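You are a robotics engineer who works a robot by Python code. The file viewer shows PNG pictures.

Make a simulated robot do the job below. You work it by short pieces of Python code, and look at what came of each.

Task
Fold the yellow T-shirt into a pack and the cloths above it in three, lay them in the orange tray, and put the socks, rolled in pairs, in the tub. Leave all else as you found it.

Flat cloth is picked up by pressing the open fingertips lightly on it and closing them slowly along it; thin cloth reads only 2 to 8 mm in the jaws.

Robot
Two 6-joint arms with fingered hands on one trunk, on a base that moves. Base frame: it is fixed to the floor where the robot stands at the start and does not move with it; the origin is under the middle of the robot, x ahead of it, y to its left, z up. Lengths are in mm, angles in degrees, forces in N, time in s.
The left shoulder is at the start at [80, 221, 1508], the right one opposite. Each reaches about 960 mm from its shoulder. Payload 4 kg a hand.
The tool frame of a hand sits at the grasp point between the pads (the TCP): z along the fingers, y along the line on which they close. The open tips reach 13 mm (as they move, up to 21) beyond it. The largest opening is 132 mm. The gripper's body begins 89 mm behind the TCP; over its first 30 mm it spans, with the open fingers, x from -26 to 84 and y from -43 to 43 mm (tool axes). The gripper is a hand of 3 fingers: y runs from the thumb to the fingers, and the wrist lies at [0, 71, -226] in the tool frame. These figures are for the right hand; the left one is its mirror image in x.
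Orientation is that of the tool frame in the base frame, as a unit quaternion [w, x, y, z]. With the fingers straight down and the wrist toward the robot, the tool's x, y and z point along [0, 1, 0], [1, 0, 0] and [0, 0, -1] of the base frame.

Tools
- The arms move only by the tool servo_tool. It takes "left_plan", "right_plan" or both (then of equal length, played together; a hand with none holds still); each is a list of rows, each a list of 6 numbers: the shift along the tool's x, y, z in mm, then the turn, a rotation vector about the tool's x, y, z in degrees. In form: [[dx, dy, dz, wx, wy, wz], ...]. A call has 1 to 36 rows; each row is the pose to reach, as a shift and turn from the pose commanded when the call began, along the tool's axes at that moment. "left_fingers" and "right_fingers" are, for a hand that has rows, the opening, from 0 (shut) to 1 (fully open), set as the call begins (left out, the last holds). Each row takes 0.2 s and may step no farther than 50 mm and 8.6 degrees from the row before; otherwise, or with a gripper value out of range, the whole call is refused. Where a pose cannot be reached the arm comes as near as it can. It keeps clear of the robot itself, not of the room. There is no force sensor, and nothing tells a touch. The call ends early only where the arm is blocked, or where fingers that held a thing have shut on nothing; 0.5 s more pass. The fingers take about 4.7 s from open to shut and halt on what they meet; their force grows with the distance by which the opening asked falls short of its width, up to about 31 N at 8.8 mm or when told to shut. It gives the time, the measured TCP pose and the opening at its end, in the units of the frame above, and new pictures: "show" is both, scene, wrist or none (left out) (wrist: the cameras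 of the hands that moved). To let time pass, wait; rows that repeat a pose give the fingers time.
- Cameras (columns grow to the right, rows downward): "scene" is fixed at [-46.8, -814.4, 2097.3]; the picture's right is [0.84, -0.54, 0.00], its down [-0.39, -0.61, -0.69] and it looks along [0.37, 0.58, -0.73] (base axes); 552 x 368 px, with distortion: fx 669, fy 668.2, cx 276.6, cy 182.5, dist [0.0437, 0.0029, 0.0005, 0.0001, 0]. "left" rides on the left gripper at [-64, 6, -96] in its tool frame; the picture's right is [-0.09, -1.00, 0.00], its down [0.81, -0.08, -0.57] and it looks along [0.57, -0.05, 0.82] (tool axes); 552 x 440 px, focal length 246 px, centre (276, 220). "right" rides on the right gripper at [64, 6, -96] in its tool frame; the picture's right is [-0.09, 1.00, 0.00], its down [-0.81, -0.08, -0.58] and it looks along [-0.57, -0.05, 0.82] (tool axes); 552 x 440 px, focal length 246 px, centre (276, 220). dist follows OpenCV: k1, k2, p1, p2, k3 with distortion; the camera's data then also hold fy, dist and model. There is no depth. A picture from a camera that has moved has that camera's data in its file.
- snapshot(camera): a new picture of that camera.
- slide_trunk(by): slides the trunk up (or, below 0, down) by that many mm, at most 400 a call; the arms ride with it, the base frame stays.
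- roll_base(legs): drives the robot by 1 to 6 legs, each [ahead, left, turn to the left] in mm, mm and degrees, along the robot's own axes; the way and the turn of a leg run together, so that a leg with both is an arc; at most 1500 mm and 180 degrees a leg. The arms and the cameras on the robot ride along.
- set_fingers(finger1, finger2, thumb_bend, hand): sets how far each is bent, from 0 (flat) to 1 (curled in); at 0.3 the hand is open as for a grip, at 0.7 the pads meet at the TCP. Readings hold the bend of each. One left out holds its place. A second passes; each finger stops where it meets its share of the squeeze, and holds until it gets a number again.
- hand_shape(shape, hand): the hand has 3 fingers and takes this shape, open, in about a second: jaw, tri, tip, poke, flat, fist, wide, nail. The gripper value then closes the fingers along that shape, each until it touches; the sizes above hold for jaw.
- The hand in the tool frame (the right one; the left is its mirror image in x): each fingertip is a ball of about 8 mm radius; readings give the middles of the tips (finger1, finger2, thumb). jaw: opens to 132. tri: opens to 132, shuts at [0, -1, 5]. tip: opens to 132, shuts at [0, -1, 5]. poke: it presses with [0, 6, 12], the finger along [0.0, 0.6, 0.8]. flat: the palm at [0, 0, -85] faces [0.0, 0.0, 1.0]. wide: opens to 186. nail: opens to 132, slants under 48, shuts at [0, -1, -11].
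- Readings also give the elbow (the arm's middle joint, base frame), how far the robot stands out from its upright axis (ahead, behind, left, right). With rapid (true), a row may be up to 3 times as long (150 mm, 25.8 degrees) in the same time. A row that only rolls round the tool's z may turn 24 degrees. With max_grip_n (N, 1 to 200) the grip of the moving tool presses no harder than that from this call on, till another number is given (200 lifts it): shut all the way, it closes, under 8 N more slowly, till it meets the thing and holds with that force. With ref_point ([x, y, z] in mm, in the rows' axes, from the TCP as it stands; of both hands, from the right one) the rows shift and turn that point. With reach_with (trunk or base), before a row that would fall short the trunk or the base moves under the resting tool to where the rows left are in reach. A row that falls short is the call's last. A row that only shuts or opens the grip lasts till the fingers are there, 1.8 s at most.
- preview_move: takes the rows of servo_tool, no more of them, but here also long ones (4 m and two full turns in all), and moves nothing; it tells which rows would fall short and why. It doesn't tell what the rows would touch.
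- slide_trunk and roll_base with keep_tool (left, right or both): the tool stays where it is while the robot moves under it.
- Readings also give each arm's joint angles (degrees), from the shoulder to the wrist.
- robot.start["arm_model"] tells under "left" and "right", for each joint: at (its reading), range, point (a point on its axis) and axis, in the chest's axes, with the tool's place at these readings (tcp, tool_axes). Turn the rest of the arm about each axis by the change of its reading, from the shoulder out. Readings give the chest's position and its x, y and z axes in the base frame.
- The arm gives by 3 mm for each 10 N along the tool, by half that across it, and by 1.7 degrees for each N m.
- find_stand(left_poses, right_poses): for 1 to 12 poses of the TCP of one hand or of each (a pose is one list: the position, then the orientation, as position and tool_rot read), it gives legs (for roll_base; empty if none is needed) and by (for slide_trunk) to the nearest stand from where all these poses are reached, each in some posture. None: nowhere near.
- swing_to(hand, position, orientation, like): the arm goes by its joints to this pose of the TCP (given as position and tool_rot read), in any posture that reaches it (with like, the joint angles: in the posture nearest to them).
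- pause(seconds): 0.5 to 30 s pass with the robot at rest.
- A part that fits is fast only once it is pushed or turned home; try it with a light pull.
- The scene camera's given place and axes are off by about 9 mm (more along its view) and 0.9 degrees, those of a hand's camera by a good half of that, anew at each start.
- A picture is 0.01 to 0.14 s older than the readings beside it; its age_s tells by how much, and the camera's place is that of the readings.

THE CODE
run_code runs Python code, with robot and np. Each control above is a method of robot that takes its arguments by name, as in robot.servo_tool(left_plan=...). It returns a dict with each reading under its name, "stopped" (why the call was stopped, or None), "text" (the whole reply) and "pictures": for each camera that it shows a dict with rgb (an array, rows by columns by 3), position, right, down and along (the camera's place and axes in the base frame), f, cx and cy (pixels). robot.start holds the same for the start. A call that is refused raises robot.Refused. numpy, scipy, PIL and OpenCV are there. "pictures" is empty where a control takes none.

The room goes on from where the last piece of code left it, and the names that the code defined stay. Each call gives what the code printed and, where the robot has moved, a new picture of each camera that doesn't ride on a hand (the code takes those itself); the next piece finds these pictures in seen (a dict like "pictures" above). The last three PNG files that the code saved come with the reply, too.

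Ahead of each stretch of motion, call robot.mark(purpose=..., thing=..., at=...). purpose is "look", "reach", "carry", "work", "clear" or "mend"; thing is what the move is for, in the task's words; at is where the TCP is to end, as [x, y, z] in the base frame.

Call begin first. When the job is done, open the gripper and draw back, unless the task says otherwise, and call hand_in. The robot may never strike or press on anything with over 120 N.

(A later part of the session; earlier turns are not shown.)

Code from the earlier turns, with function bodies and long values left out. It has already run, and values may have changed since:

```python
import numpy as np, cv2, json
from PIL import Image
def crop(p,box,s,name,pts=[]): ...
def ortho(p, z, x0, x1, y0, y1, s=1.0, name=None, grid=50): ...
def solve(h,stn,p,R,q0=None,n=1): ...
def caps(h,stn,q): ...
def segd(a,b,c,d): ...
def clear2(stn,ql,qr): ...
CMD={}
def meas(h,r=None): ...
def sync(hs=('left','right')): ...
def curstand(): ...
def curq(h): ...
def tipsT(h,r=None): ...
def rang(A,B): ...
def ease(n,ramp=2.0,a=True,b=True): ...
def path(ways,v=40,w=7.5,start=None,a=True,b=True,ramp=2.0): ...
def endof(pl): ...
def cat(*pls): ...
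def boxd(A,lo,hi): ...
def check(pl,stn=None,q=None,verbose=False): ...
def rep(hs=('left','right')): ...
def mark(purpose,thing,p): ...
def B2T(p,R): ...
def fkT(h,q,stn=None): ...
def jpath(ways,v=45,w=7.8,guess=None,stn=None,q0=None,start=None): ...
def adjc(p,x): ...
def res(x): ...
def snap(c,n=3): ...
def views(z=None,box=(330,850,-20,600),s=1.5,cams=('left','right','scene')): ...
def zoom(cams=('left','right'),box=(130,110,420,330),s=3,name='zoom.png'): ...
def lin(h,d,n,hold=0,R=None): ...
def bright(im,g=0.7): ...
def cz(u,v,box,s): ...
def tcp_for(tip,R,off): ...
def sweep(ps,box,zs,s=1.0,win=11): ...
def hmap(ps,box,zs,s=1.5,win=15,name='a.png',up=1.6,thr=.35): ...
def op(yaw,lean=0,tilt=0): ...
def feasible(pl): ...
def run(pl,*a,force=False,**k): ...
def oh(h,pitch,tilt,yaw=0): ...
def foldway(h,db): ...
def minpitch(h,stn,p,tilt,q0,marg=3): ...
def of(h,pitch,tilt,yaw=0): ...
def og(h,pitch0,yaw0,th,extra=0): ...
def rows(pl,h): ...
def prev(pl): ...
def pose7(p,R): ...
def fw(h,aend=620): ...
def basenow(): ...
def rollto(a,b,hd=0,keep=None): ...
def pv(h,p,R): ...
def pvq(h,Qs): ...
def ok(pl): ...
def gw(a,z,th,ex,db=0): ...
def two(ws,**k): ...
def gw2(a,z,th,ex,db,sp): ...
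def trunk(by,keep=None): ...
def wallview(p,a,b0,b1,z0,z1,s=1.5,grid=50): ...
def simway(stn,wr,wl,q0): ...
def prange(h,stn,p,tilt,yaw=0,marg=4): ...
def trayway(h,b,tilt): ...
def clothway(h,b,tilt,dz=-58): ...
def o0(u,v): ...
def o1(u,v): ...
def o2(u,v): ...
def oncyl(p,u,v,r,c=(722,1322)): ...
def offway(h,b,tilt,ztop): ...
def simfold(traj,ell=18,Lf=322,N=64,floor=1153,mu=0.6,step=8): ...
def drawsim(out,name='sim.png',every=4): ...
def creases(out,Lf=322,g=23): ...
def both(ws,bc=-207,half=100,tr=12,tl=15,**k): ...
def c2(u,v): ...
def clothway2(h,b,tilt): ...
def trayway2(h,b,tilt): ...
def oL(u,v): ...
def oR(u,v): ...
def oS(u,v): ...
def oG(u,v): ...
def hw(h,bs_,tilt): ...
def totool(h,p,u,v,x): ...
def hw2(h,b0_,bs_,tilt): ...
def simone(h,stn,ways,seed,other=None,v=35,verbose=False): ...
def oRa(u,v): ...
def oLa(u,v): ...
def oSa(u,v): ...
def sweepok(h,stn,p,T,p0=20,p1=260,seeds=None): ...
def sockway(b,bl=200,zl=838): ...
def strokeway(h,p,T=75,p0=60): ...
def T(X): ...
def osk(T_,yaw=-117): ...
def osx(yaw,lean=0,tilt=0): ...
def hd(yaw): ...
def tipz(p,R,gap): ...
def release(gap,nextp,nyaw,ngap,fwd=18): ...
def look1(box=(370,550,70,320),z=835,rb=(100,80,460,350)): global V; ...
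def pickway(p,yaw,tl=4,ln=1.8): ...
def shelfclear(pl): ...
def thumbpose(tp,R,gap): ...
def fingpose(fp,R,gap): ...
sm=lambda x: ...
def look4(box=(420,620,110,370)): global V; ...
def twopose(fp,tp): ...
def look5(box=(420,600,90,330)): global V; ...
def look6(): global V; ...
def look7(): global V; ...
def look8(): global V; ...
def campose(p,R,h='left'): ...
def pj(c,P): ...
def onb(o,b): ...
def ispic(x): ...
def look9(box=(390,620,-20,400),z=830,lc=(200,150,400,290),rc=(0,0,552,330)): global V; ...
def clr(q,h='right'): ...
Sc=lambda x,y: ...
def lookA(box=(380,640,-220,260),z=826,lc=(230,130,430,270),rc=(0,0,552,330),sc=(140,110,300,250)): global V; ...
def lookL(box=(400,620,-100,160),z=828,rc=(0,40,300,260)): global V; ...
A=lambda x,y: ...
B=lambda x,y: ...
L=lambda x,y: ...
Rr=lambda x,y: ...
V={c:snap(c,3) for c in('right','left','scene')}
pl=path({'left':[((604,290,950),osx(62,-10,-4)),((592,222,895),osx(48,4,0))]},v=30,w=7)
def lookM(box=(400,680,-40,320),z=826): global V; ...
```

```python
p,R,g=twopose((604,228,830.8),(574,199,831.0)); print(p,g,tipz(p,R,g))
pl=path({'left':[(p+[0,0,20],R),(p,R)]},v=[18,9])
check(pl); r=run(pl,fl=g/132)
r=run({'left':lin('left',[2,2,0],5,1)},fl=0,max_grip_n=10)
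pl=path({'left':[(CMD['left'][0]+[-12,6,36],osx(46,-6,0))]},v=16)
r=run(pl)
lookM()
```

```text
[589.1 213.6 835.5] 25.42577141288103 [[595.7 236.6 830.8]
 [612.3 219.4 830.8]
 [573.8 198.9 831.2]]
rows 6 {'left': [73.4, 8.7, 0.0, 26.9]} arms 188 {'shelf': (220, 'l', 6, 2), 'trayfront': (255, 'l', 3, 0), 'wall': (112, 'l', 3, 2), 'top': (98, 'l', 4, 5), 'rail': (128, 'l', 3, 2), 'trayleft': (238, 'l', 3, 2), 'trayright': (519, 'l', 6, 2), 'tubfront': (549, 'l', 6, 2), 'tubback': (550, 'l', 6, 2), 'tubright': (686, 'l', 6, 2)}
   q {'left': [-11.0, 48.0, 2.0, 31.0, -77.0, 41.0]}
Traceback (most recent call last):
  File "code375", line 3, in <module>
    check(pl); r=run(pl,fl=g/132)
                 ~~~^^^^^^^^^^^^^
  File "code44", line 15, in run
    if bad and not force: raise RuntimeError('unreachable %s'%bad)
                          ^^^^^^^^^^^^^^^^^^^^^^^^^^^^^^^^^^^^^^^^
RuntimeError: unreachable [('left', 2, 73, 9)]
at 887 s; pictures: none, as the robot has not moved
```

```python
print(curstand()[0])
def leanrange(h,P,yaw,dz,q0):
    st=(curstand()[0]+[0,0,dz],curstand()[1]); out=[]
    qq,e,ea=solve(h,st,P,osx(yaw,12,0),q0)
    if e>1: return None
    for sg in(-1,1):
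        q=qq; last=None
        for lean in range(12,12+sg*56,sg*3):
            q,e,ea=solve(h,st,P,osx(yaw,lean,0),q)
            if e>1 or ea>.5 or q[2]<14: break
            last=lean
        out.append(last)
    return out
q0=curq('left')
for dz in (0,-50,-100):
    print('dz',dz)
    for P in [(590,214,836),(520,215,840),(490,180,845),(460,130,850),(455,60,855),(490,290,845),(460,230,850),(455,160,855)]:
        print('  ',P,[(yaw,leanrange('left',P,yaw,dz,q0)) for yaw in (45,60,75,95)])
```

```text
[  14.   149.1 1544.4]
dz 0
   (590, 214, 836) [(45, [9, 63]), (60, [6, 48]), (75, [-3, 36]), (95, [-24, 27])]
   (520, 215, 840) [(45, [-12, 66]), (60, [-18, 66]), (75, [-27, 57]), (95, [-42, 45])]
   (490, 180, 845) [(45, [-18, 66]), (60, [-27, 66]), (75, [-36, 57]), (95, [-42, 48])]
   (460, 130, 850) [(45, [-24, 66]), (60, [-33, 63]), (75, [-42, 57]), (95, [-42, 48])]
   (455, 60, 855) [(45, [-21, 63]), (60, [-30, 51]), (75, [-42, 45]), (95, [-42, 39])]
   (490, 290, 845) [(45, [-21, 66]), (60, [-27, 66]), (75, [-33, 66]), (95, [-42, 63])]
   (460, 230, 850) [(45, [-27, 66]), (60, [-33, 66]), (75, [-42, 66]), (95, [-42, 60])]
   (455, 160, 855) [(45, [-27, 66]), (60, [-36, 66]), (75, [-42, 63]), (95, [-42, 54])]
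dz -50
   (590, 214, 836) [(45, [-3, 66]), (60, [-12, 66]), (75, [-21, 54]), (95, [-39, 39])]
   (520, 215, 840) [(45, [-21, 66]), (60, [-30, 66]), (75, [-39, 66]), (95, [-42, 57])]
   (490, 180, 845) [(45, [-30, 66]), (60, [-39, 66]), (75, [-42, 66]), (95, [-42, 60])]
   (460, 130, 850) [(45, [-36, 66]), (60, [-42, 66]), (75, [-42, 66]), (95, [-42, 57])]
   (455, 60, 855) [(45, [-33, 66]), (60, [-42, 63]), (75, [-42, 54]), (95, [-42, 48])]
   (490, 290, 845) [(45, [-9, 66]), (60, [-36, 66]), (75, [-42, 66]), (95, [-42, 66])]
   (460, 230, 850) [(45, [-15, 66]), (60, [-42, 66]), (75, [-42, 66]), (95, [-42, 66])]
   (455, 160, 855) [(45, [-39, 66]), (60, [-42, 66]), (75, [-42, 66]), (95, [-42, 63])]
dz -100
   (590, 214, 836) [(45, [-15, 66]), (60, [-24, 66]), (75, [-33, 66]), (95, [-42, 51])]
   (520, 215, 840) [(45, [-12, 66]), (60, [-42, 66]), (75, [-42, 66]), (95, [-42, 66])]
   (490, 180, 845) [(45, [-15, 66]), (60, [-42, 66]), (75, [-42, 66]), (95, [-42, 66])]
   (460, 130, 850) [(45, [-30, 66]), (60, [-42, 66]), (75, [-42, 66]), (95, [-42, 66])]
   (455, 60, 855) [(45, [-42, 66]), (60, [-42, 66]), (75, [-42, 66]), (95, [-42, 54])]
   (490, 290, 845) [(45, [9, 66]), (60, [-9, 66]), (75, [-39, 66]), (95, [-42, 66])]
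   (460, 230, 850) [(45, [3, 66]), (60, [-24, 66]), (75, [-42, 66]), (95, [-42, 66])]
   (455, 160, 855) [(45, [-15, 66]), (60, [-42, 66]), (75, [-42, 66]), (95, [-42, 66])]
at 887 s; pictures: none, as the robot has not moved
```

```python
cr=CMD['right']
trunk(-45,keep='right')
print(CMD['left'][0],CMD['right'][0],cr[0])
pl=path({'left':[(p,R)]},v=8)
check(pl); r=run(pl,fl=g/132)
r=run({'left':lin('left',[2,2,0],5,1)},fl=0,max_grip_n=10)
pl=path({'left':[(CMD['left'][0]+[-12,6,36],osx(46,-6,0))]},v=16)
r=run(pl)
lookM()
```

```text
chest 1499.7 None
[591.8 221.8 850.2] [467.1  -8.3 843.6] [467.  -8. 843.]
rows 4 {'left': [0.0, 0.0, 19.6, 4.6]} arms 189 {'shelf': (239, 'l', 3, 0), 'trayfront': (260, 'l', 3, 0), 'wall': (140, 'l', 3, 3), 'top': (85, 'l', 4, 3), 'rail': (185, 'l', 3, 0), 'trayleft': (251, 'l', 3, 0), 'trayright': (549, 'l', 6, 3), 'tubfront': (570, 'l', 6, 3), 'tubback': (590, 'l', 6, 3), 'tubright': (711, 'l', 6, 3)}
   q {'left': [-11.0, 36.0, 33.0, 31.0, -93.0, 50.0]}
t 889.4 left [589.3 213.6 835.8] err [0.3 0.1 0.3] 0.3 gap 25.0 tips [[-12.0, 21.3, 5.2], [12.7, 21.1, 5.1], [0.5, -20.0, 3.8]] tipz [830.9 831.  831.8]
t 892.3 left [591.3 214.6 836.7] err [ 0.2 -0.9  1.2] 0.5 gap 0.0 tips [[-11.9, 5.1, 5.9], [11.6, 5.5, 6.1], [0.2, -7.6, 5.0]] tipz [830.9 830.6 831.6]
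t 893.6 left [579.4 221.8 870.8] err [ 0.3  0.2 -0.7] 0.2 gap 0.0 tips [[-11.9, 5.1, 5.9], [11.6, 5.5, 6.1], [0.2, -7.6, 5.0]] tipz [864.4 864.1 866.6]
at 894 s; pictures: scene, c.png, s.png, top.png
```

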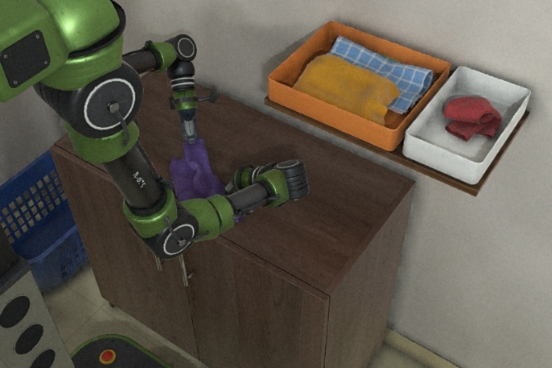

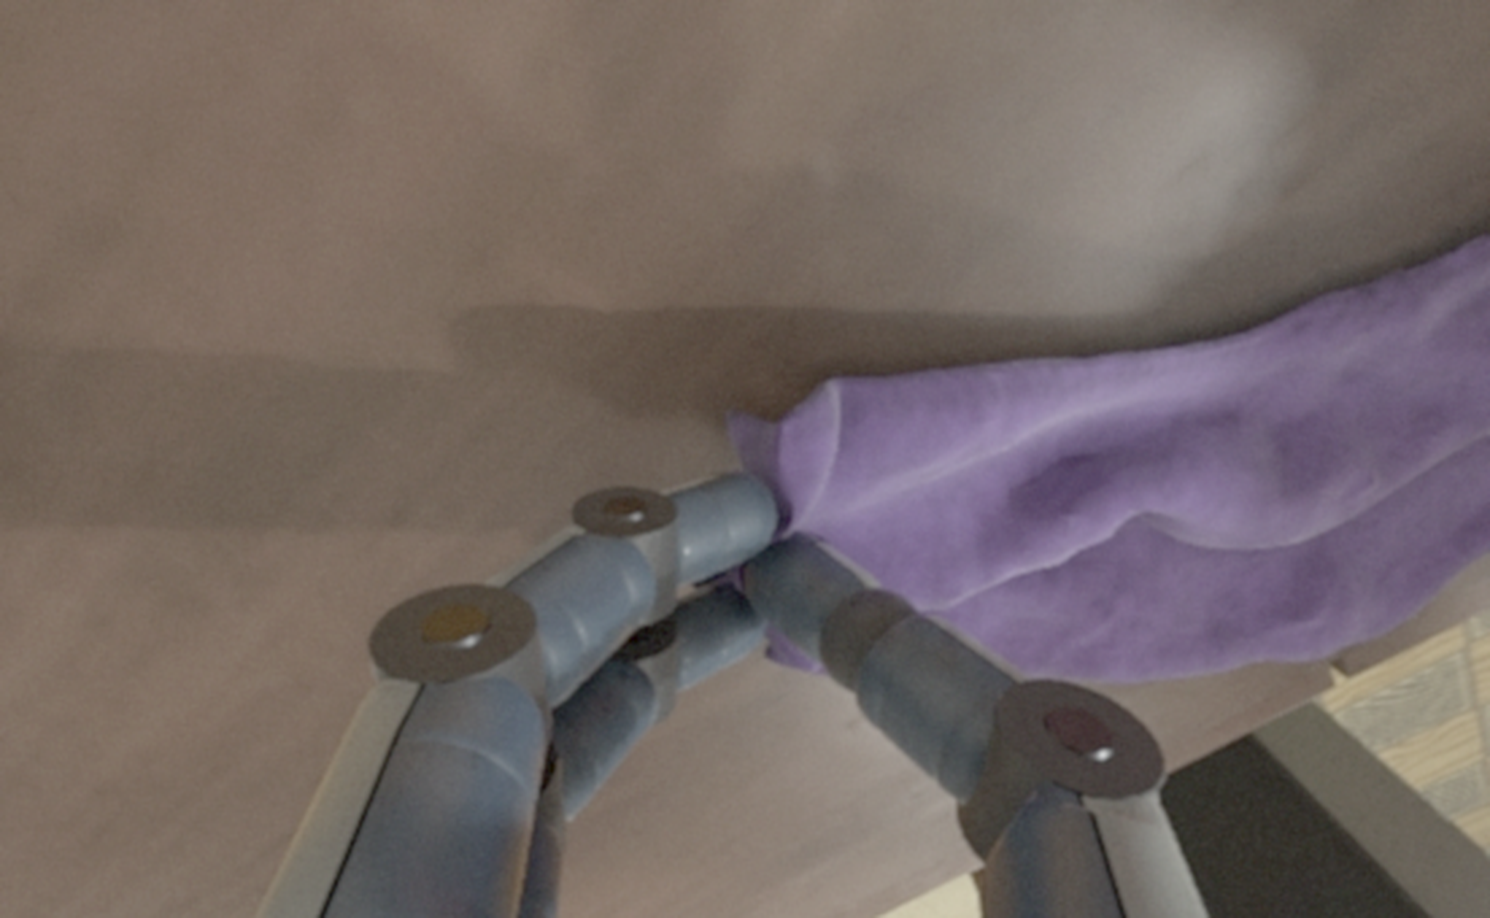

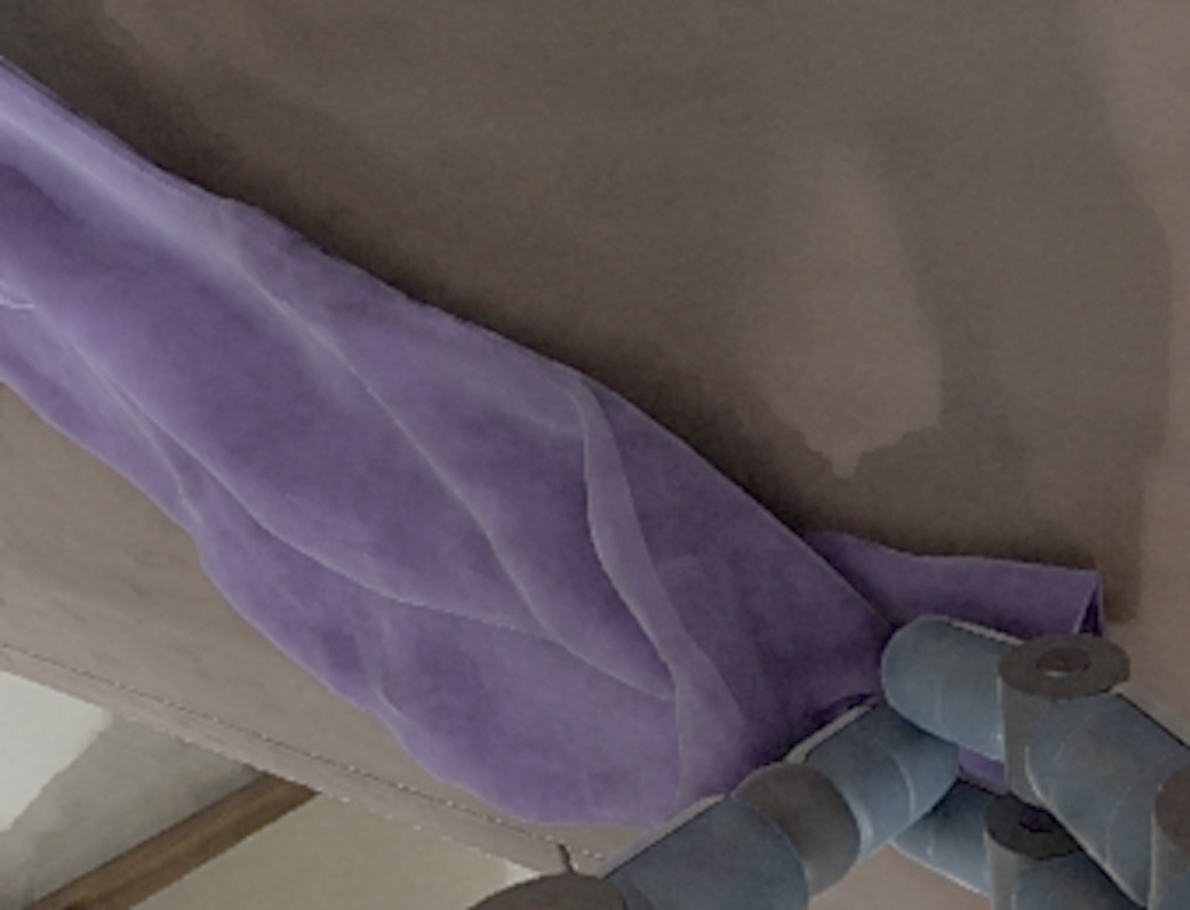

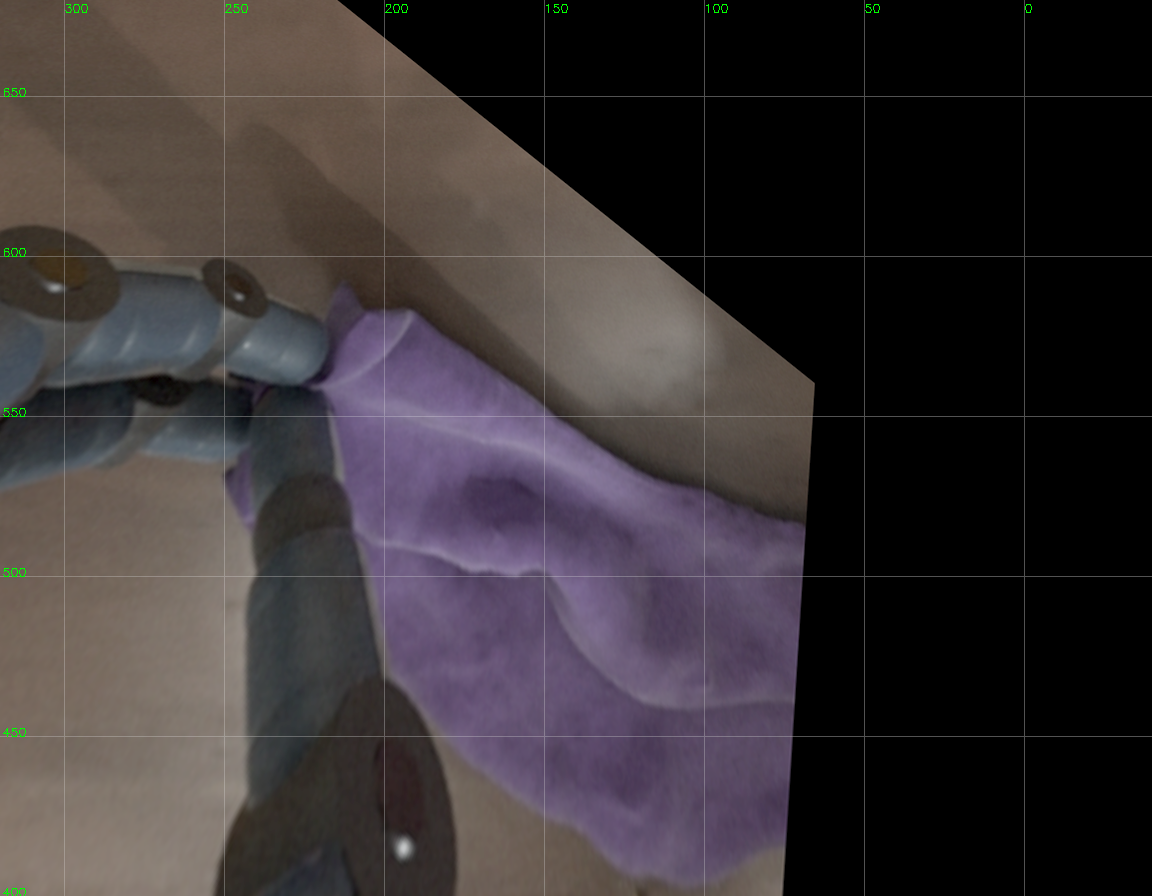

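```python
RR=CMD['right'][1]
mark('mend','purple socks',(522,224,839))
pl=path({'left':[((548,224,892),osx(50,-8,0)),((503,229,884),osx(54,-8,0)),((508,228,856),osx(52,-5,0)),((522,225,839.5),osx(50,0,0))],
         'right':[((461,-6,868),RR),((450,-8,868),RR),((455,-11,852),RR),((466,-14,843),RR)]},v=[14,14,11,9])
check(pl)
if ok(pl): r=run(pl)
lookM(box=(380,620,-40,300))
```

```text
rows 13 {'left': [0.0, 0.0, 4.9, 6.0], 'right': [0.0, 0.0, 11.4, 2.8]} arms 181 {'shelf': (39, 'r', 3, 2), 'trayfront': (60, 'r', 3, 2), 'wall': (137, 'l', 3, 0), 'top': (83, 'r', 4, 12), 'rail': (159, 'l', 3, 2), 'trayleft': (97, 'r', 3, 2), 'trayright': (186, 'r', 3, 2), 'tubfront': (201, 'r', 3, 3), 'tubback': (357, 'r', 3, 12), 'tubright': (339, 'r', 3, 2)}
   q {'left': [-11.0, 18.0, 63.0, 35.0, -101.0, 61.0], 'right': [14.0, 6.0, 72.0, 60.0, -101.0, 70.0]}
t 897.3 left [522.5 225.5 839.4] err [ 0.5  0.5 -0.1] 0.2 gap 0.0 tips [[-11.9, 5.1, 5.9], [11.6, 5.5, 6.1], [0.2, -7.6, 5.0]] tipz [833.5 833.3 834.4]
t 897.3 right [466.1 -14.  842.7] err [ 0.1  0.  -0.3] 0.0 gap 0.0 tips [[12.1, 5.3, 5.7], [-12.5, 0.4, 5.1], [-0.3, -1.8, 4.1]] tipz [835.3 837.9 839.7]
at 898 s; pictures: scene, c.png, s.png, top.png
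```

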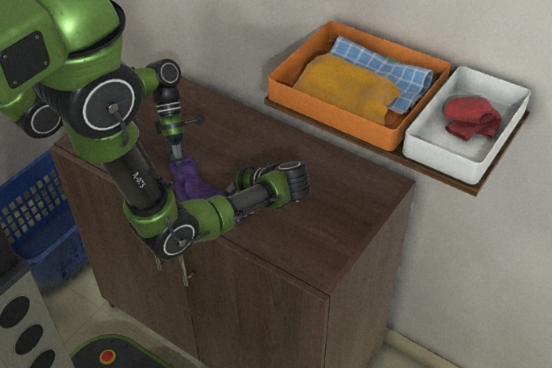

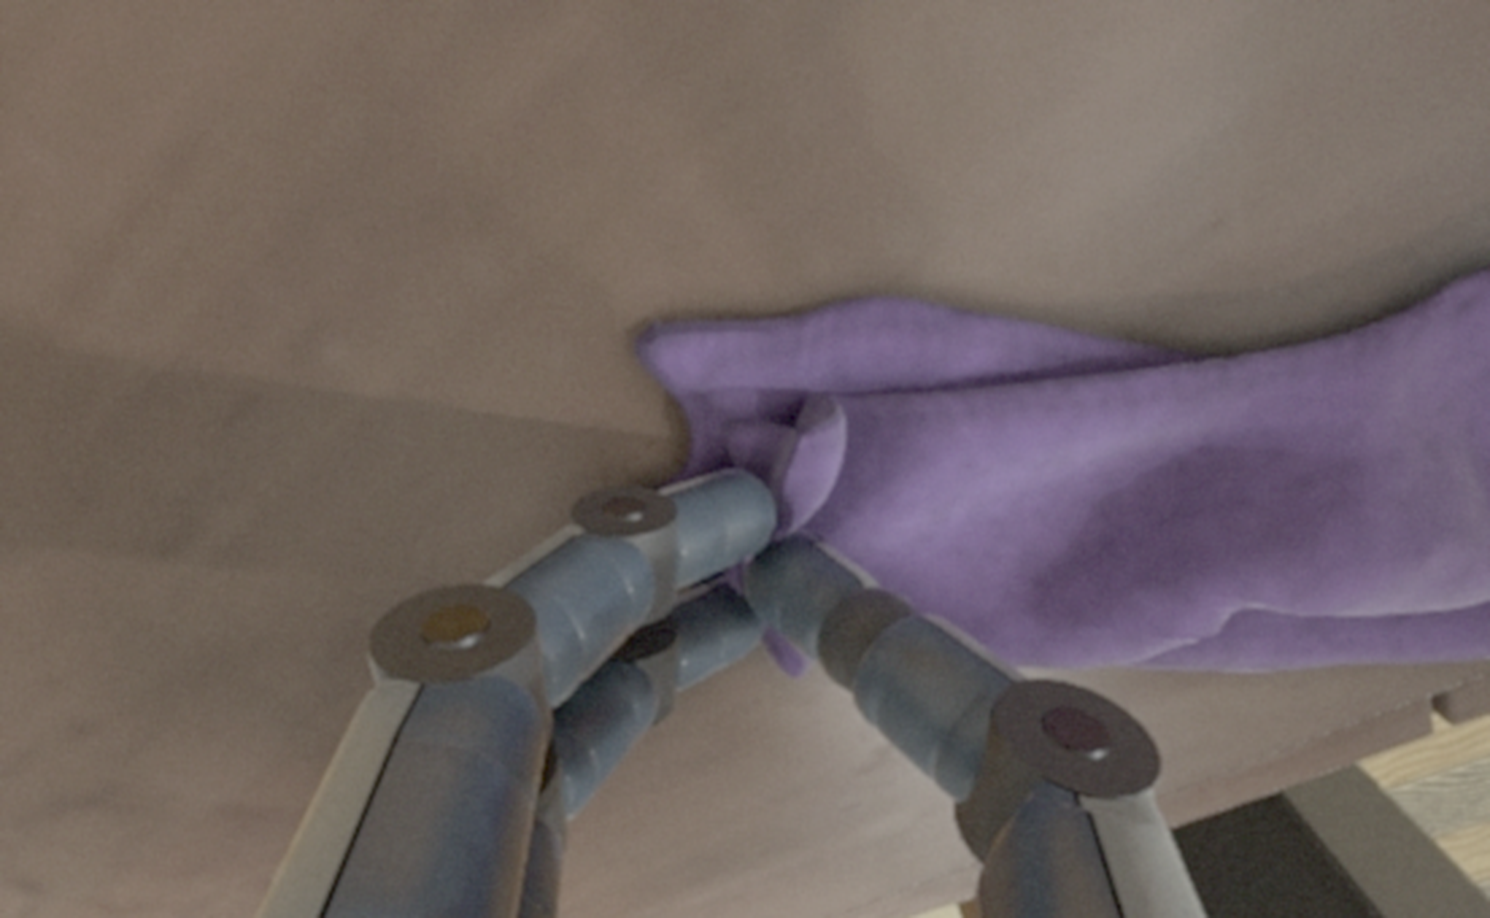

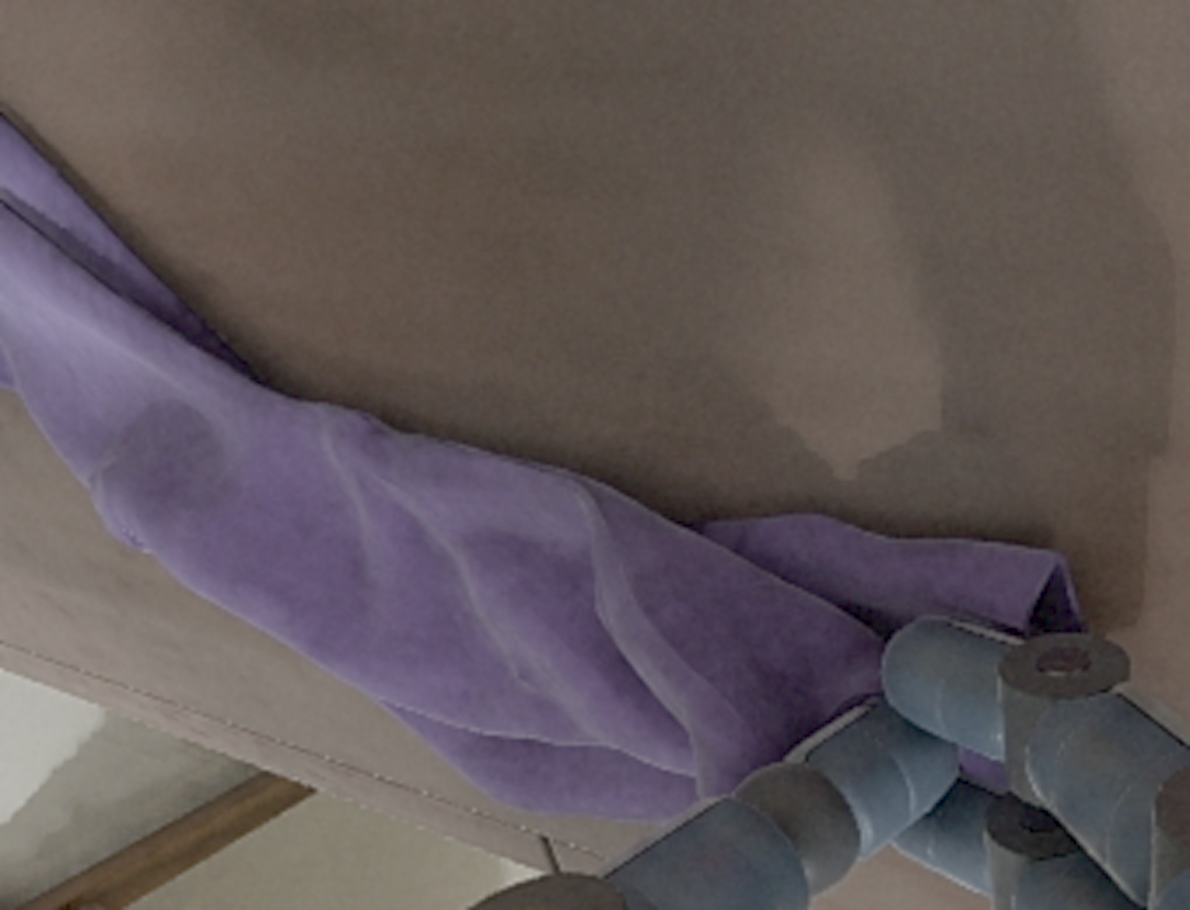

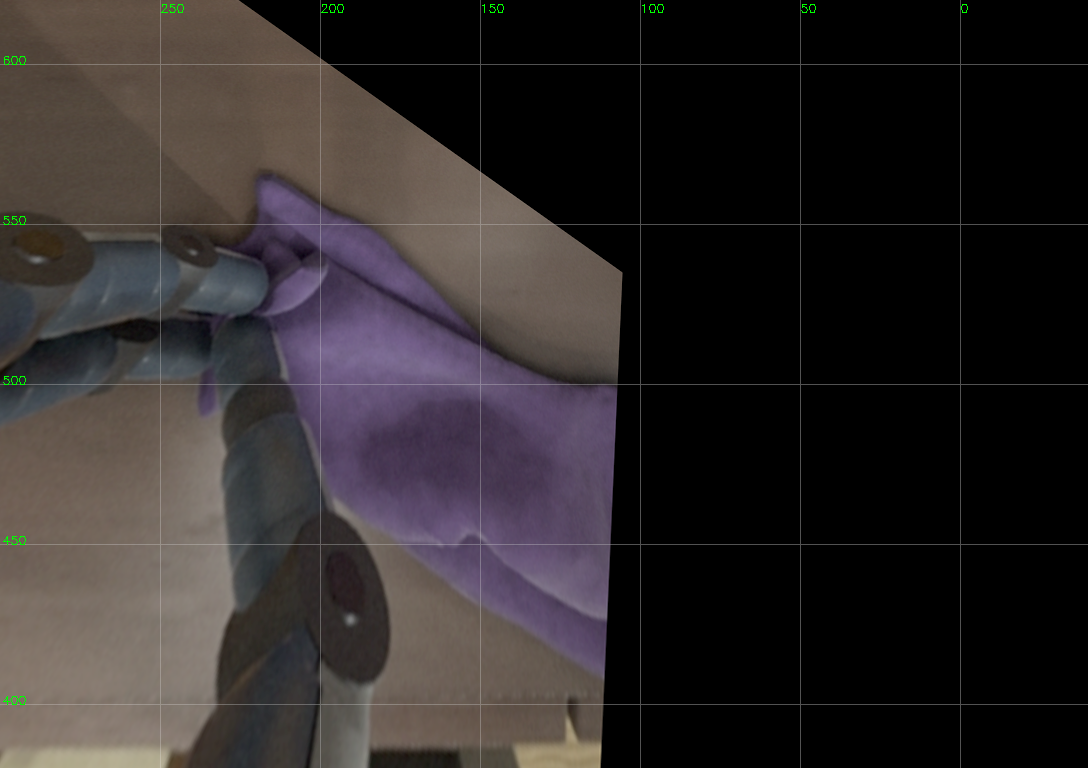

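```python
R=osx(46,0,0)
pl=path({'left':[((526,221,848),R),((531,214,838),R)]},v=7)
r=run(pl)
r=run({'left':lin('left',[2,2,-0.5],5,0)},fl=26/132,max_grip_n=200)
lookM(box=(440,620,100,300))
```

```text
t 902.9 left [531.3 214.9 838.7] err [0.3 0.9 0.7] 0.4 gap 0.0 tips [[-11.9, 5.1, 5.9], [11.6, 5.5, 6.1], [0.2, -7.6, 5.0]] tipz [832.8 832.6 833.7]
t 904.9 left [532.9 215.6 837.8] err [-0.1 -0.4  0.3] 0.4 gap 25.6 tips [[-11.6, 20.8, 4.9], [12.2, 21.8, 4.1], [0.6, -22.1, 4.4]] tipz [832.8 833.6 833.5]
at 905 s; pictures: scene, c.png, s.png, top.png
```

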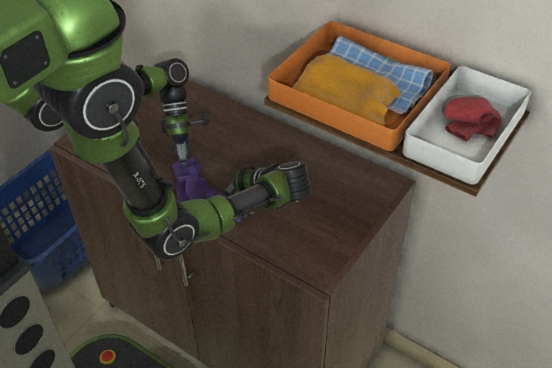

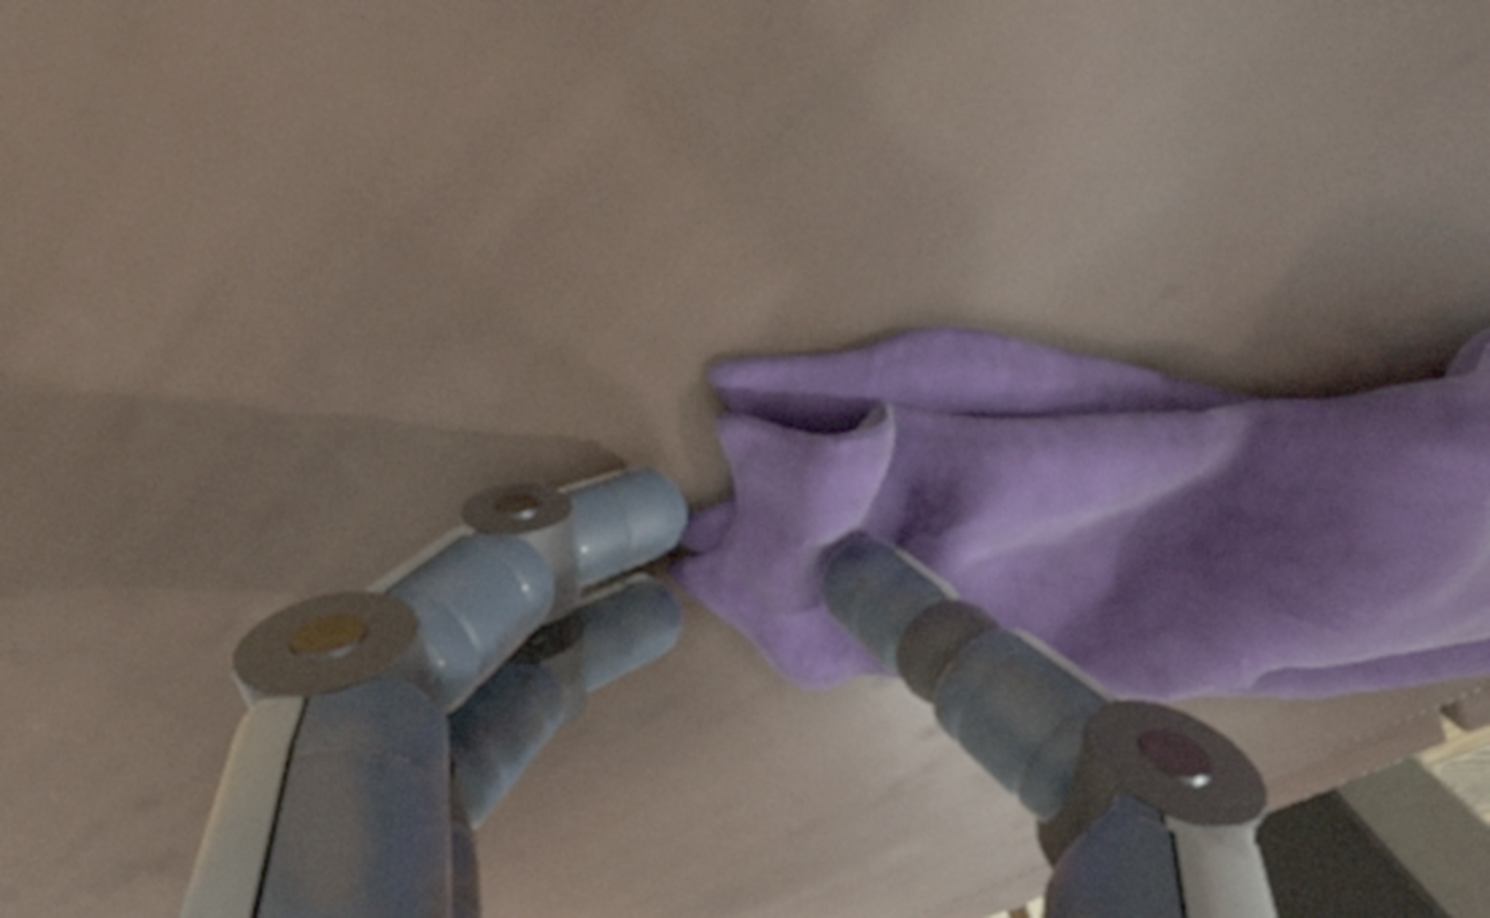

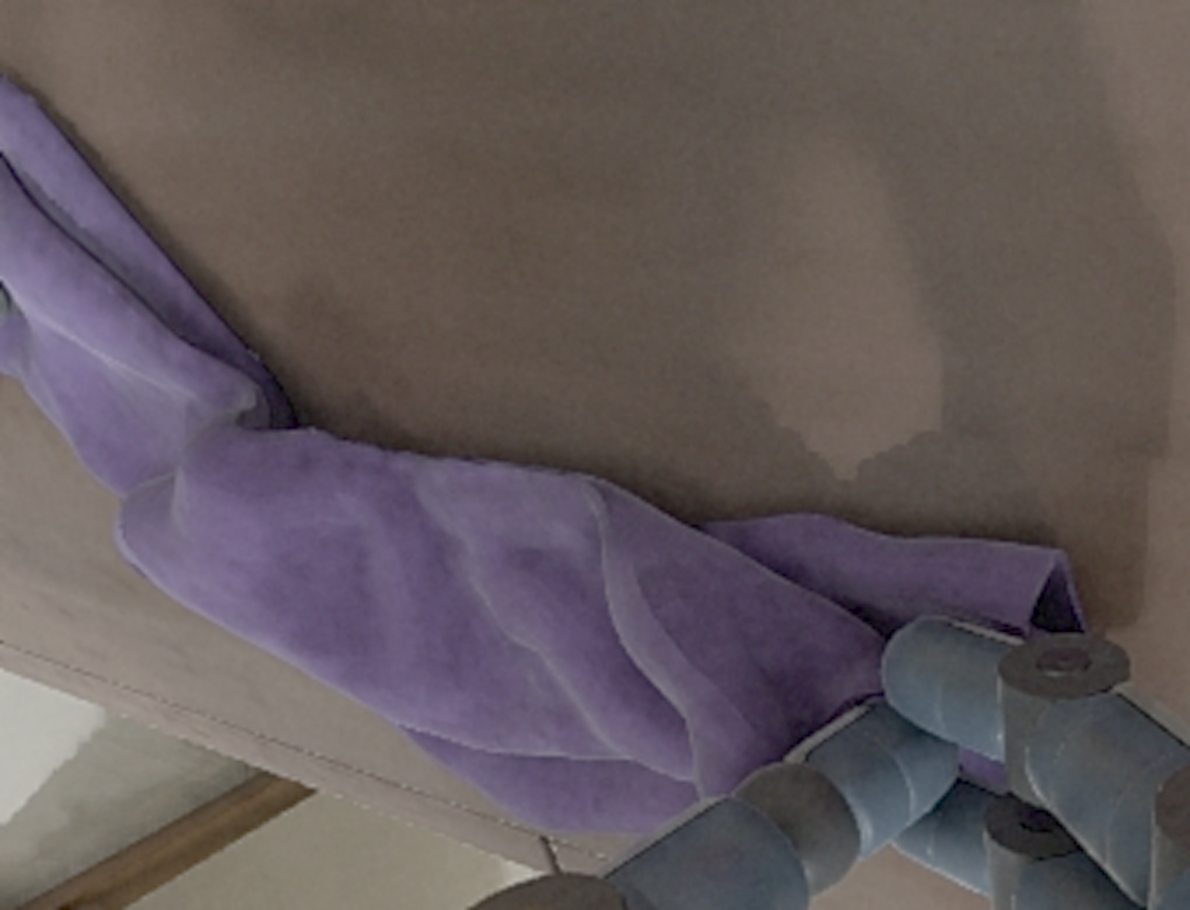

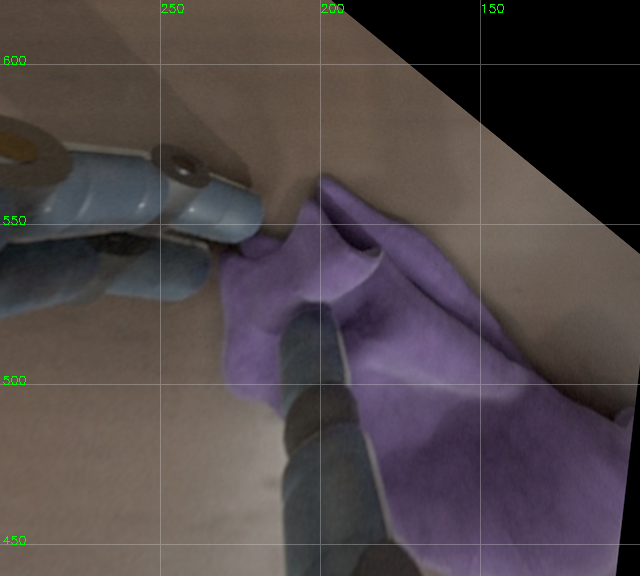

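```python
R=osx(46,-6,0); tp=tipz(*CMD['left'],26)[2]; tp[2]=833.0; print(tp)
p=thumbpose(tp,R,26); print(tipz(p,R,26))
mark('mend','purple socks',p)
r=run({'left':[(p,R)]})
R2=osx(46,-8,0); pe=thumbpose(tp+[1.5,1.5,0],R2,-2); print(tipz(pe,R2,-2))
rows_=[(p+(pe-p)*min(1,(i+1)/5),R2 if i>2 else R) for i in range(7)]
r=run({'left':rows_},fl=0,max_grip_n=15)
pl=path({'left':[(CMD['left'][0]+[-2,-2,24],osx(46,-4,0))]},v=14)
r=run(pl)
lookM(box=(440,620,100,300))
```

```text
[518.1 200.5 833. ]
[[538.6 239.1 827.8]
 [555.9 222.4 827.8]
 [517.9 200.4 833.2]]
t 905.9 left [533.9 217.3 836. ] err [0.8 1.2 1. ] 0.3 gap 26.6 tips [[-11.6, 20.8, 4.9], [12.2, 21.8, 4.1], [0.6, -22.1, 4.4]] tipz [829.  829.6 833.9]
[[520.7 220.5 830.2]
 [538.  203.8 830.2]
 [519.4 201.9 833.2]]
t 907.9 left [524.5 208.  836.4] err [-0.5  0.4  0.3] 0.5 gap 0.0 tips [[-11.6, 5.9, 6.3], [12.4, 6.7, 6.4], [0.1, -8.1, 3.3]] tipz [829.4 829.1 834.3]
t 909.2 left [523.1 205.9 860.5] err [0.1 0.3 0.4] 0.3 gap 0.0 tips [[-11.6, 5.9, 6.3], [12.4, 6.7, 6.4], [0.1, -8.1, 3.3]] tipz [853.8 853.6 857.8]
at 909 s; pictures: scene, c.png, s.png, top.png
```

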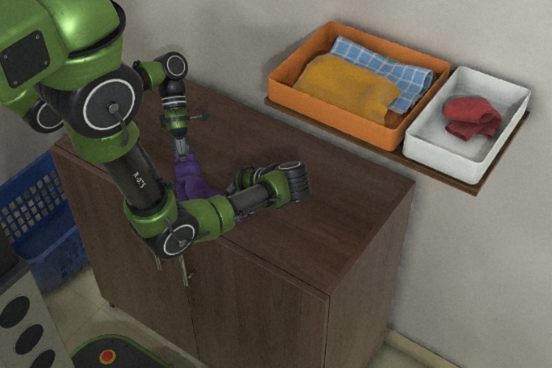

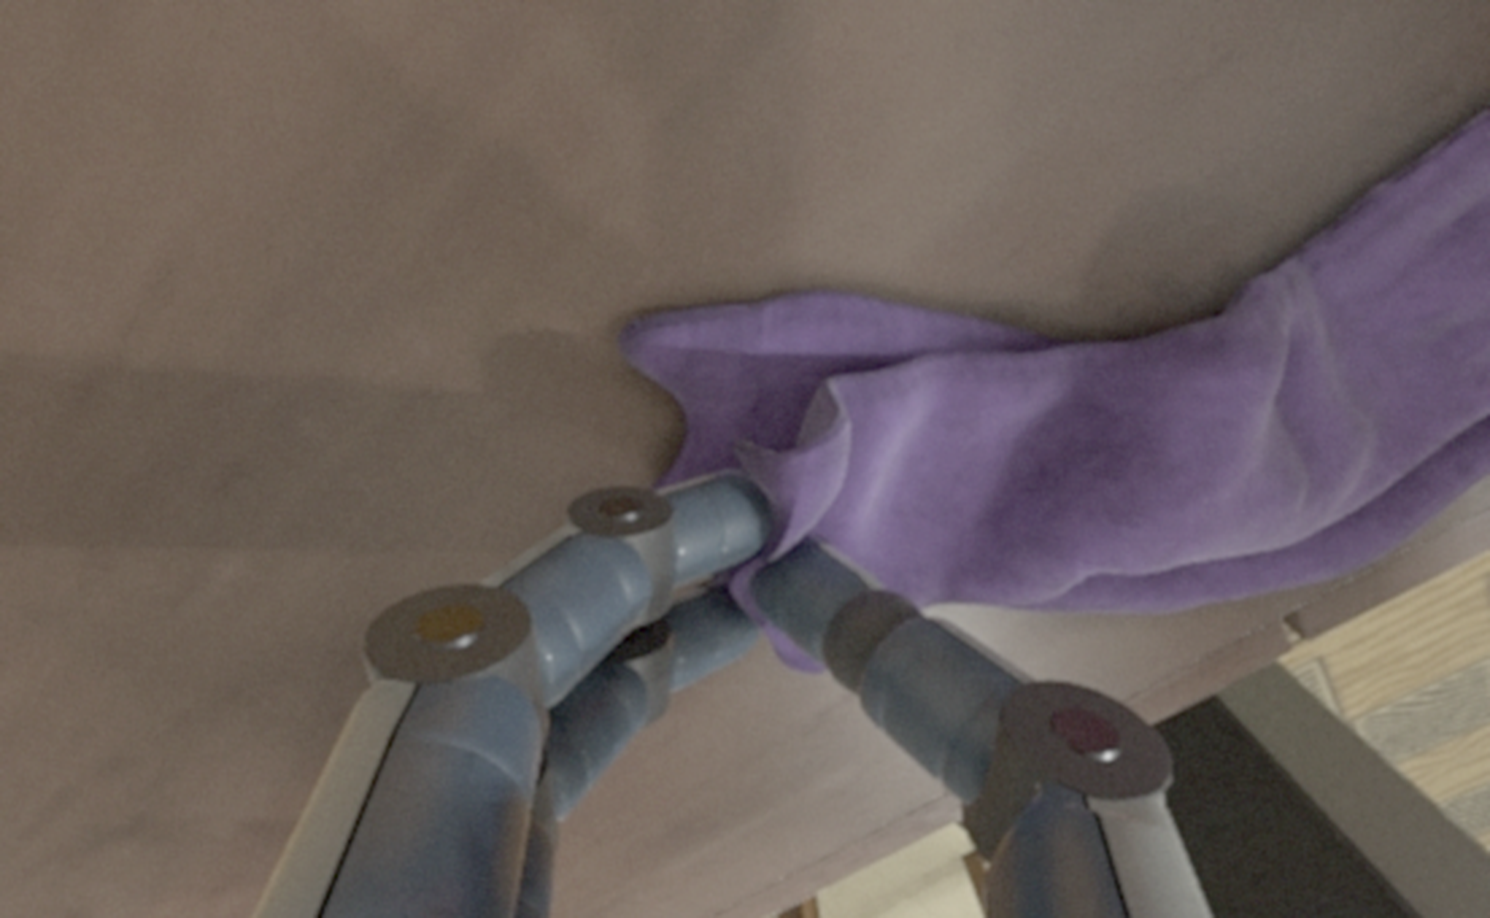

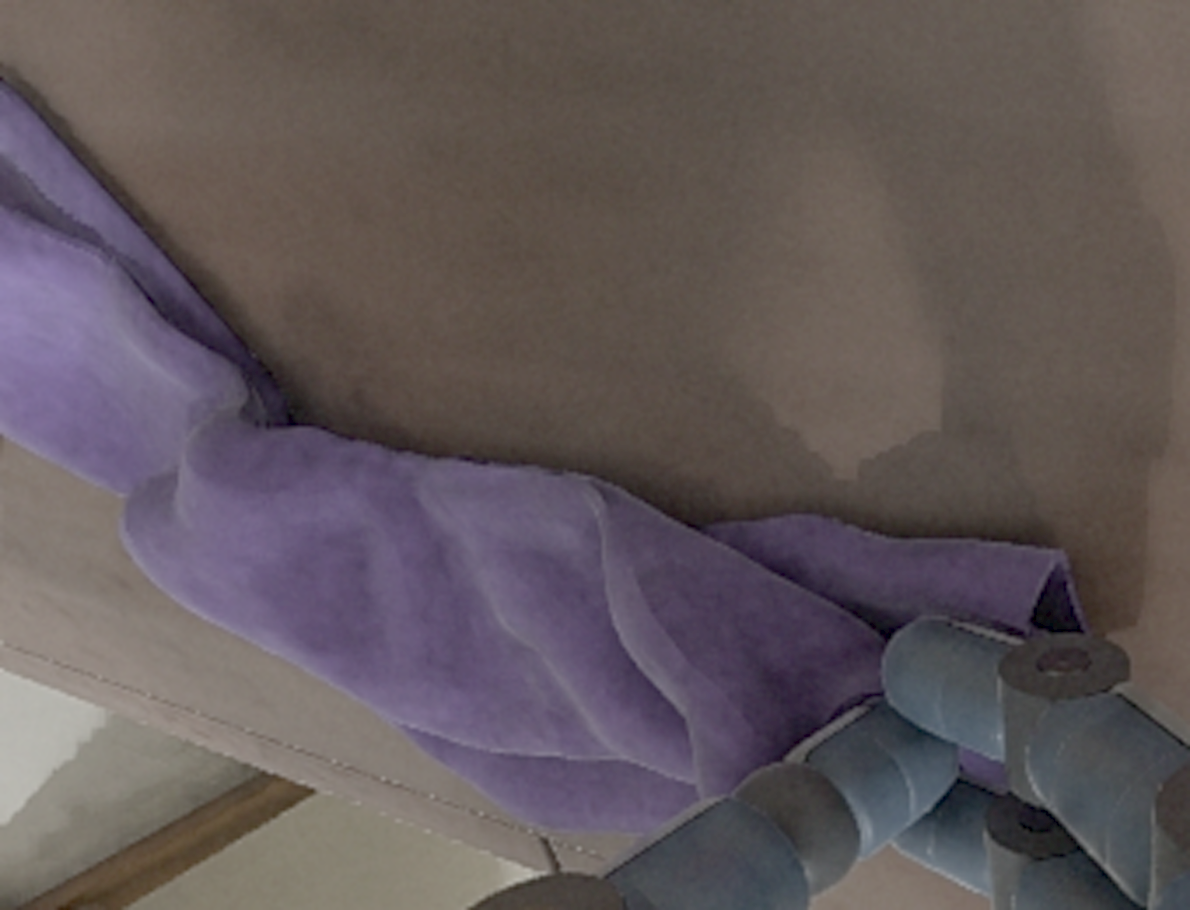

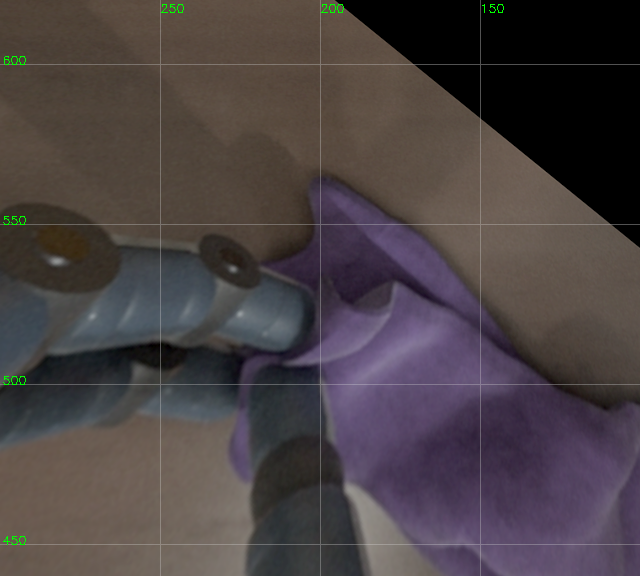

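```python
mark('work','purple socks',(479,149,848))
pl=path({'left':[((520,200,880),osx(46,6,0)),((497,171,878),osx(46,24,0)),((479,149,848),osx(46,40,0))]},v=13,w=6)
check(pl)
if ok(pl): r=run(pl)
lookM(box=(400,620,40,280))
```

```text
rows 10 {'left': [0.0, 0.0, 9.0, 6.4]} arms 49 {'shelf': (135, 'l', 3, 7), 'trayfront': (148, 'l', 3, 6), 'wall': (198, 'l', 3, 0), 'top': (71, 'l', 4, 9), 'rail': (193, 'l', 3, 1), 'trayleft': (152, 'l', 3, 6), 'trayright': (409, 'l', 3, 9), 'tubfront': (424, 'l', 3, 9), 'tubback': (559, 'l', 3, 7), 'tubright': (571, 'l', 3, 9)}
   q {'left': [-41.0, 9.0, 76.0, 0.0, -85.0, 87.0]}
t 911.7 left [478.8 149.5 848.2] err [-0.2  0.5  0.2] 0.4 gap 0.0 tips [[-11.6, 5.9, 6.3], [12.4, 6.7, 6.4], [-0.1, -7.0, 3.6]] tipz [847.2 847.6 840.9]
at 912 s; pictures: scene, c.png, s.png, top.png
```

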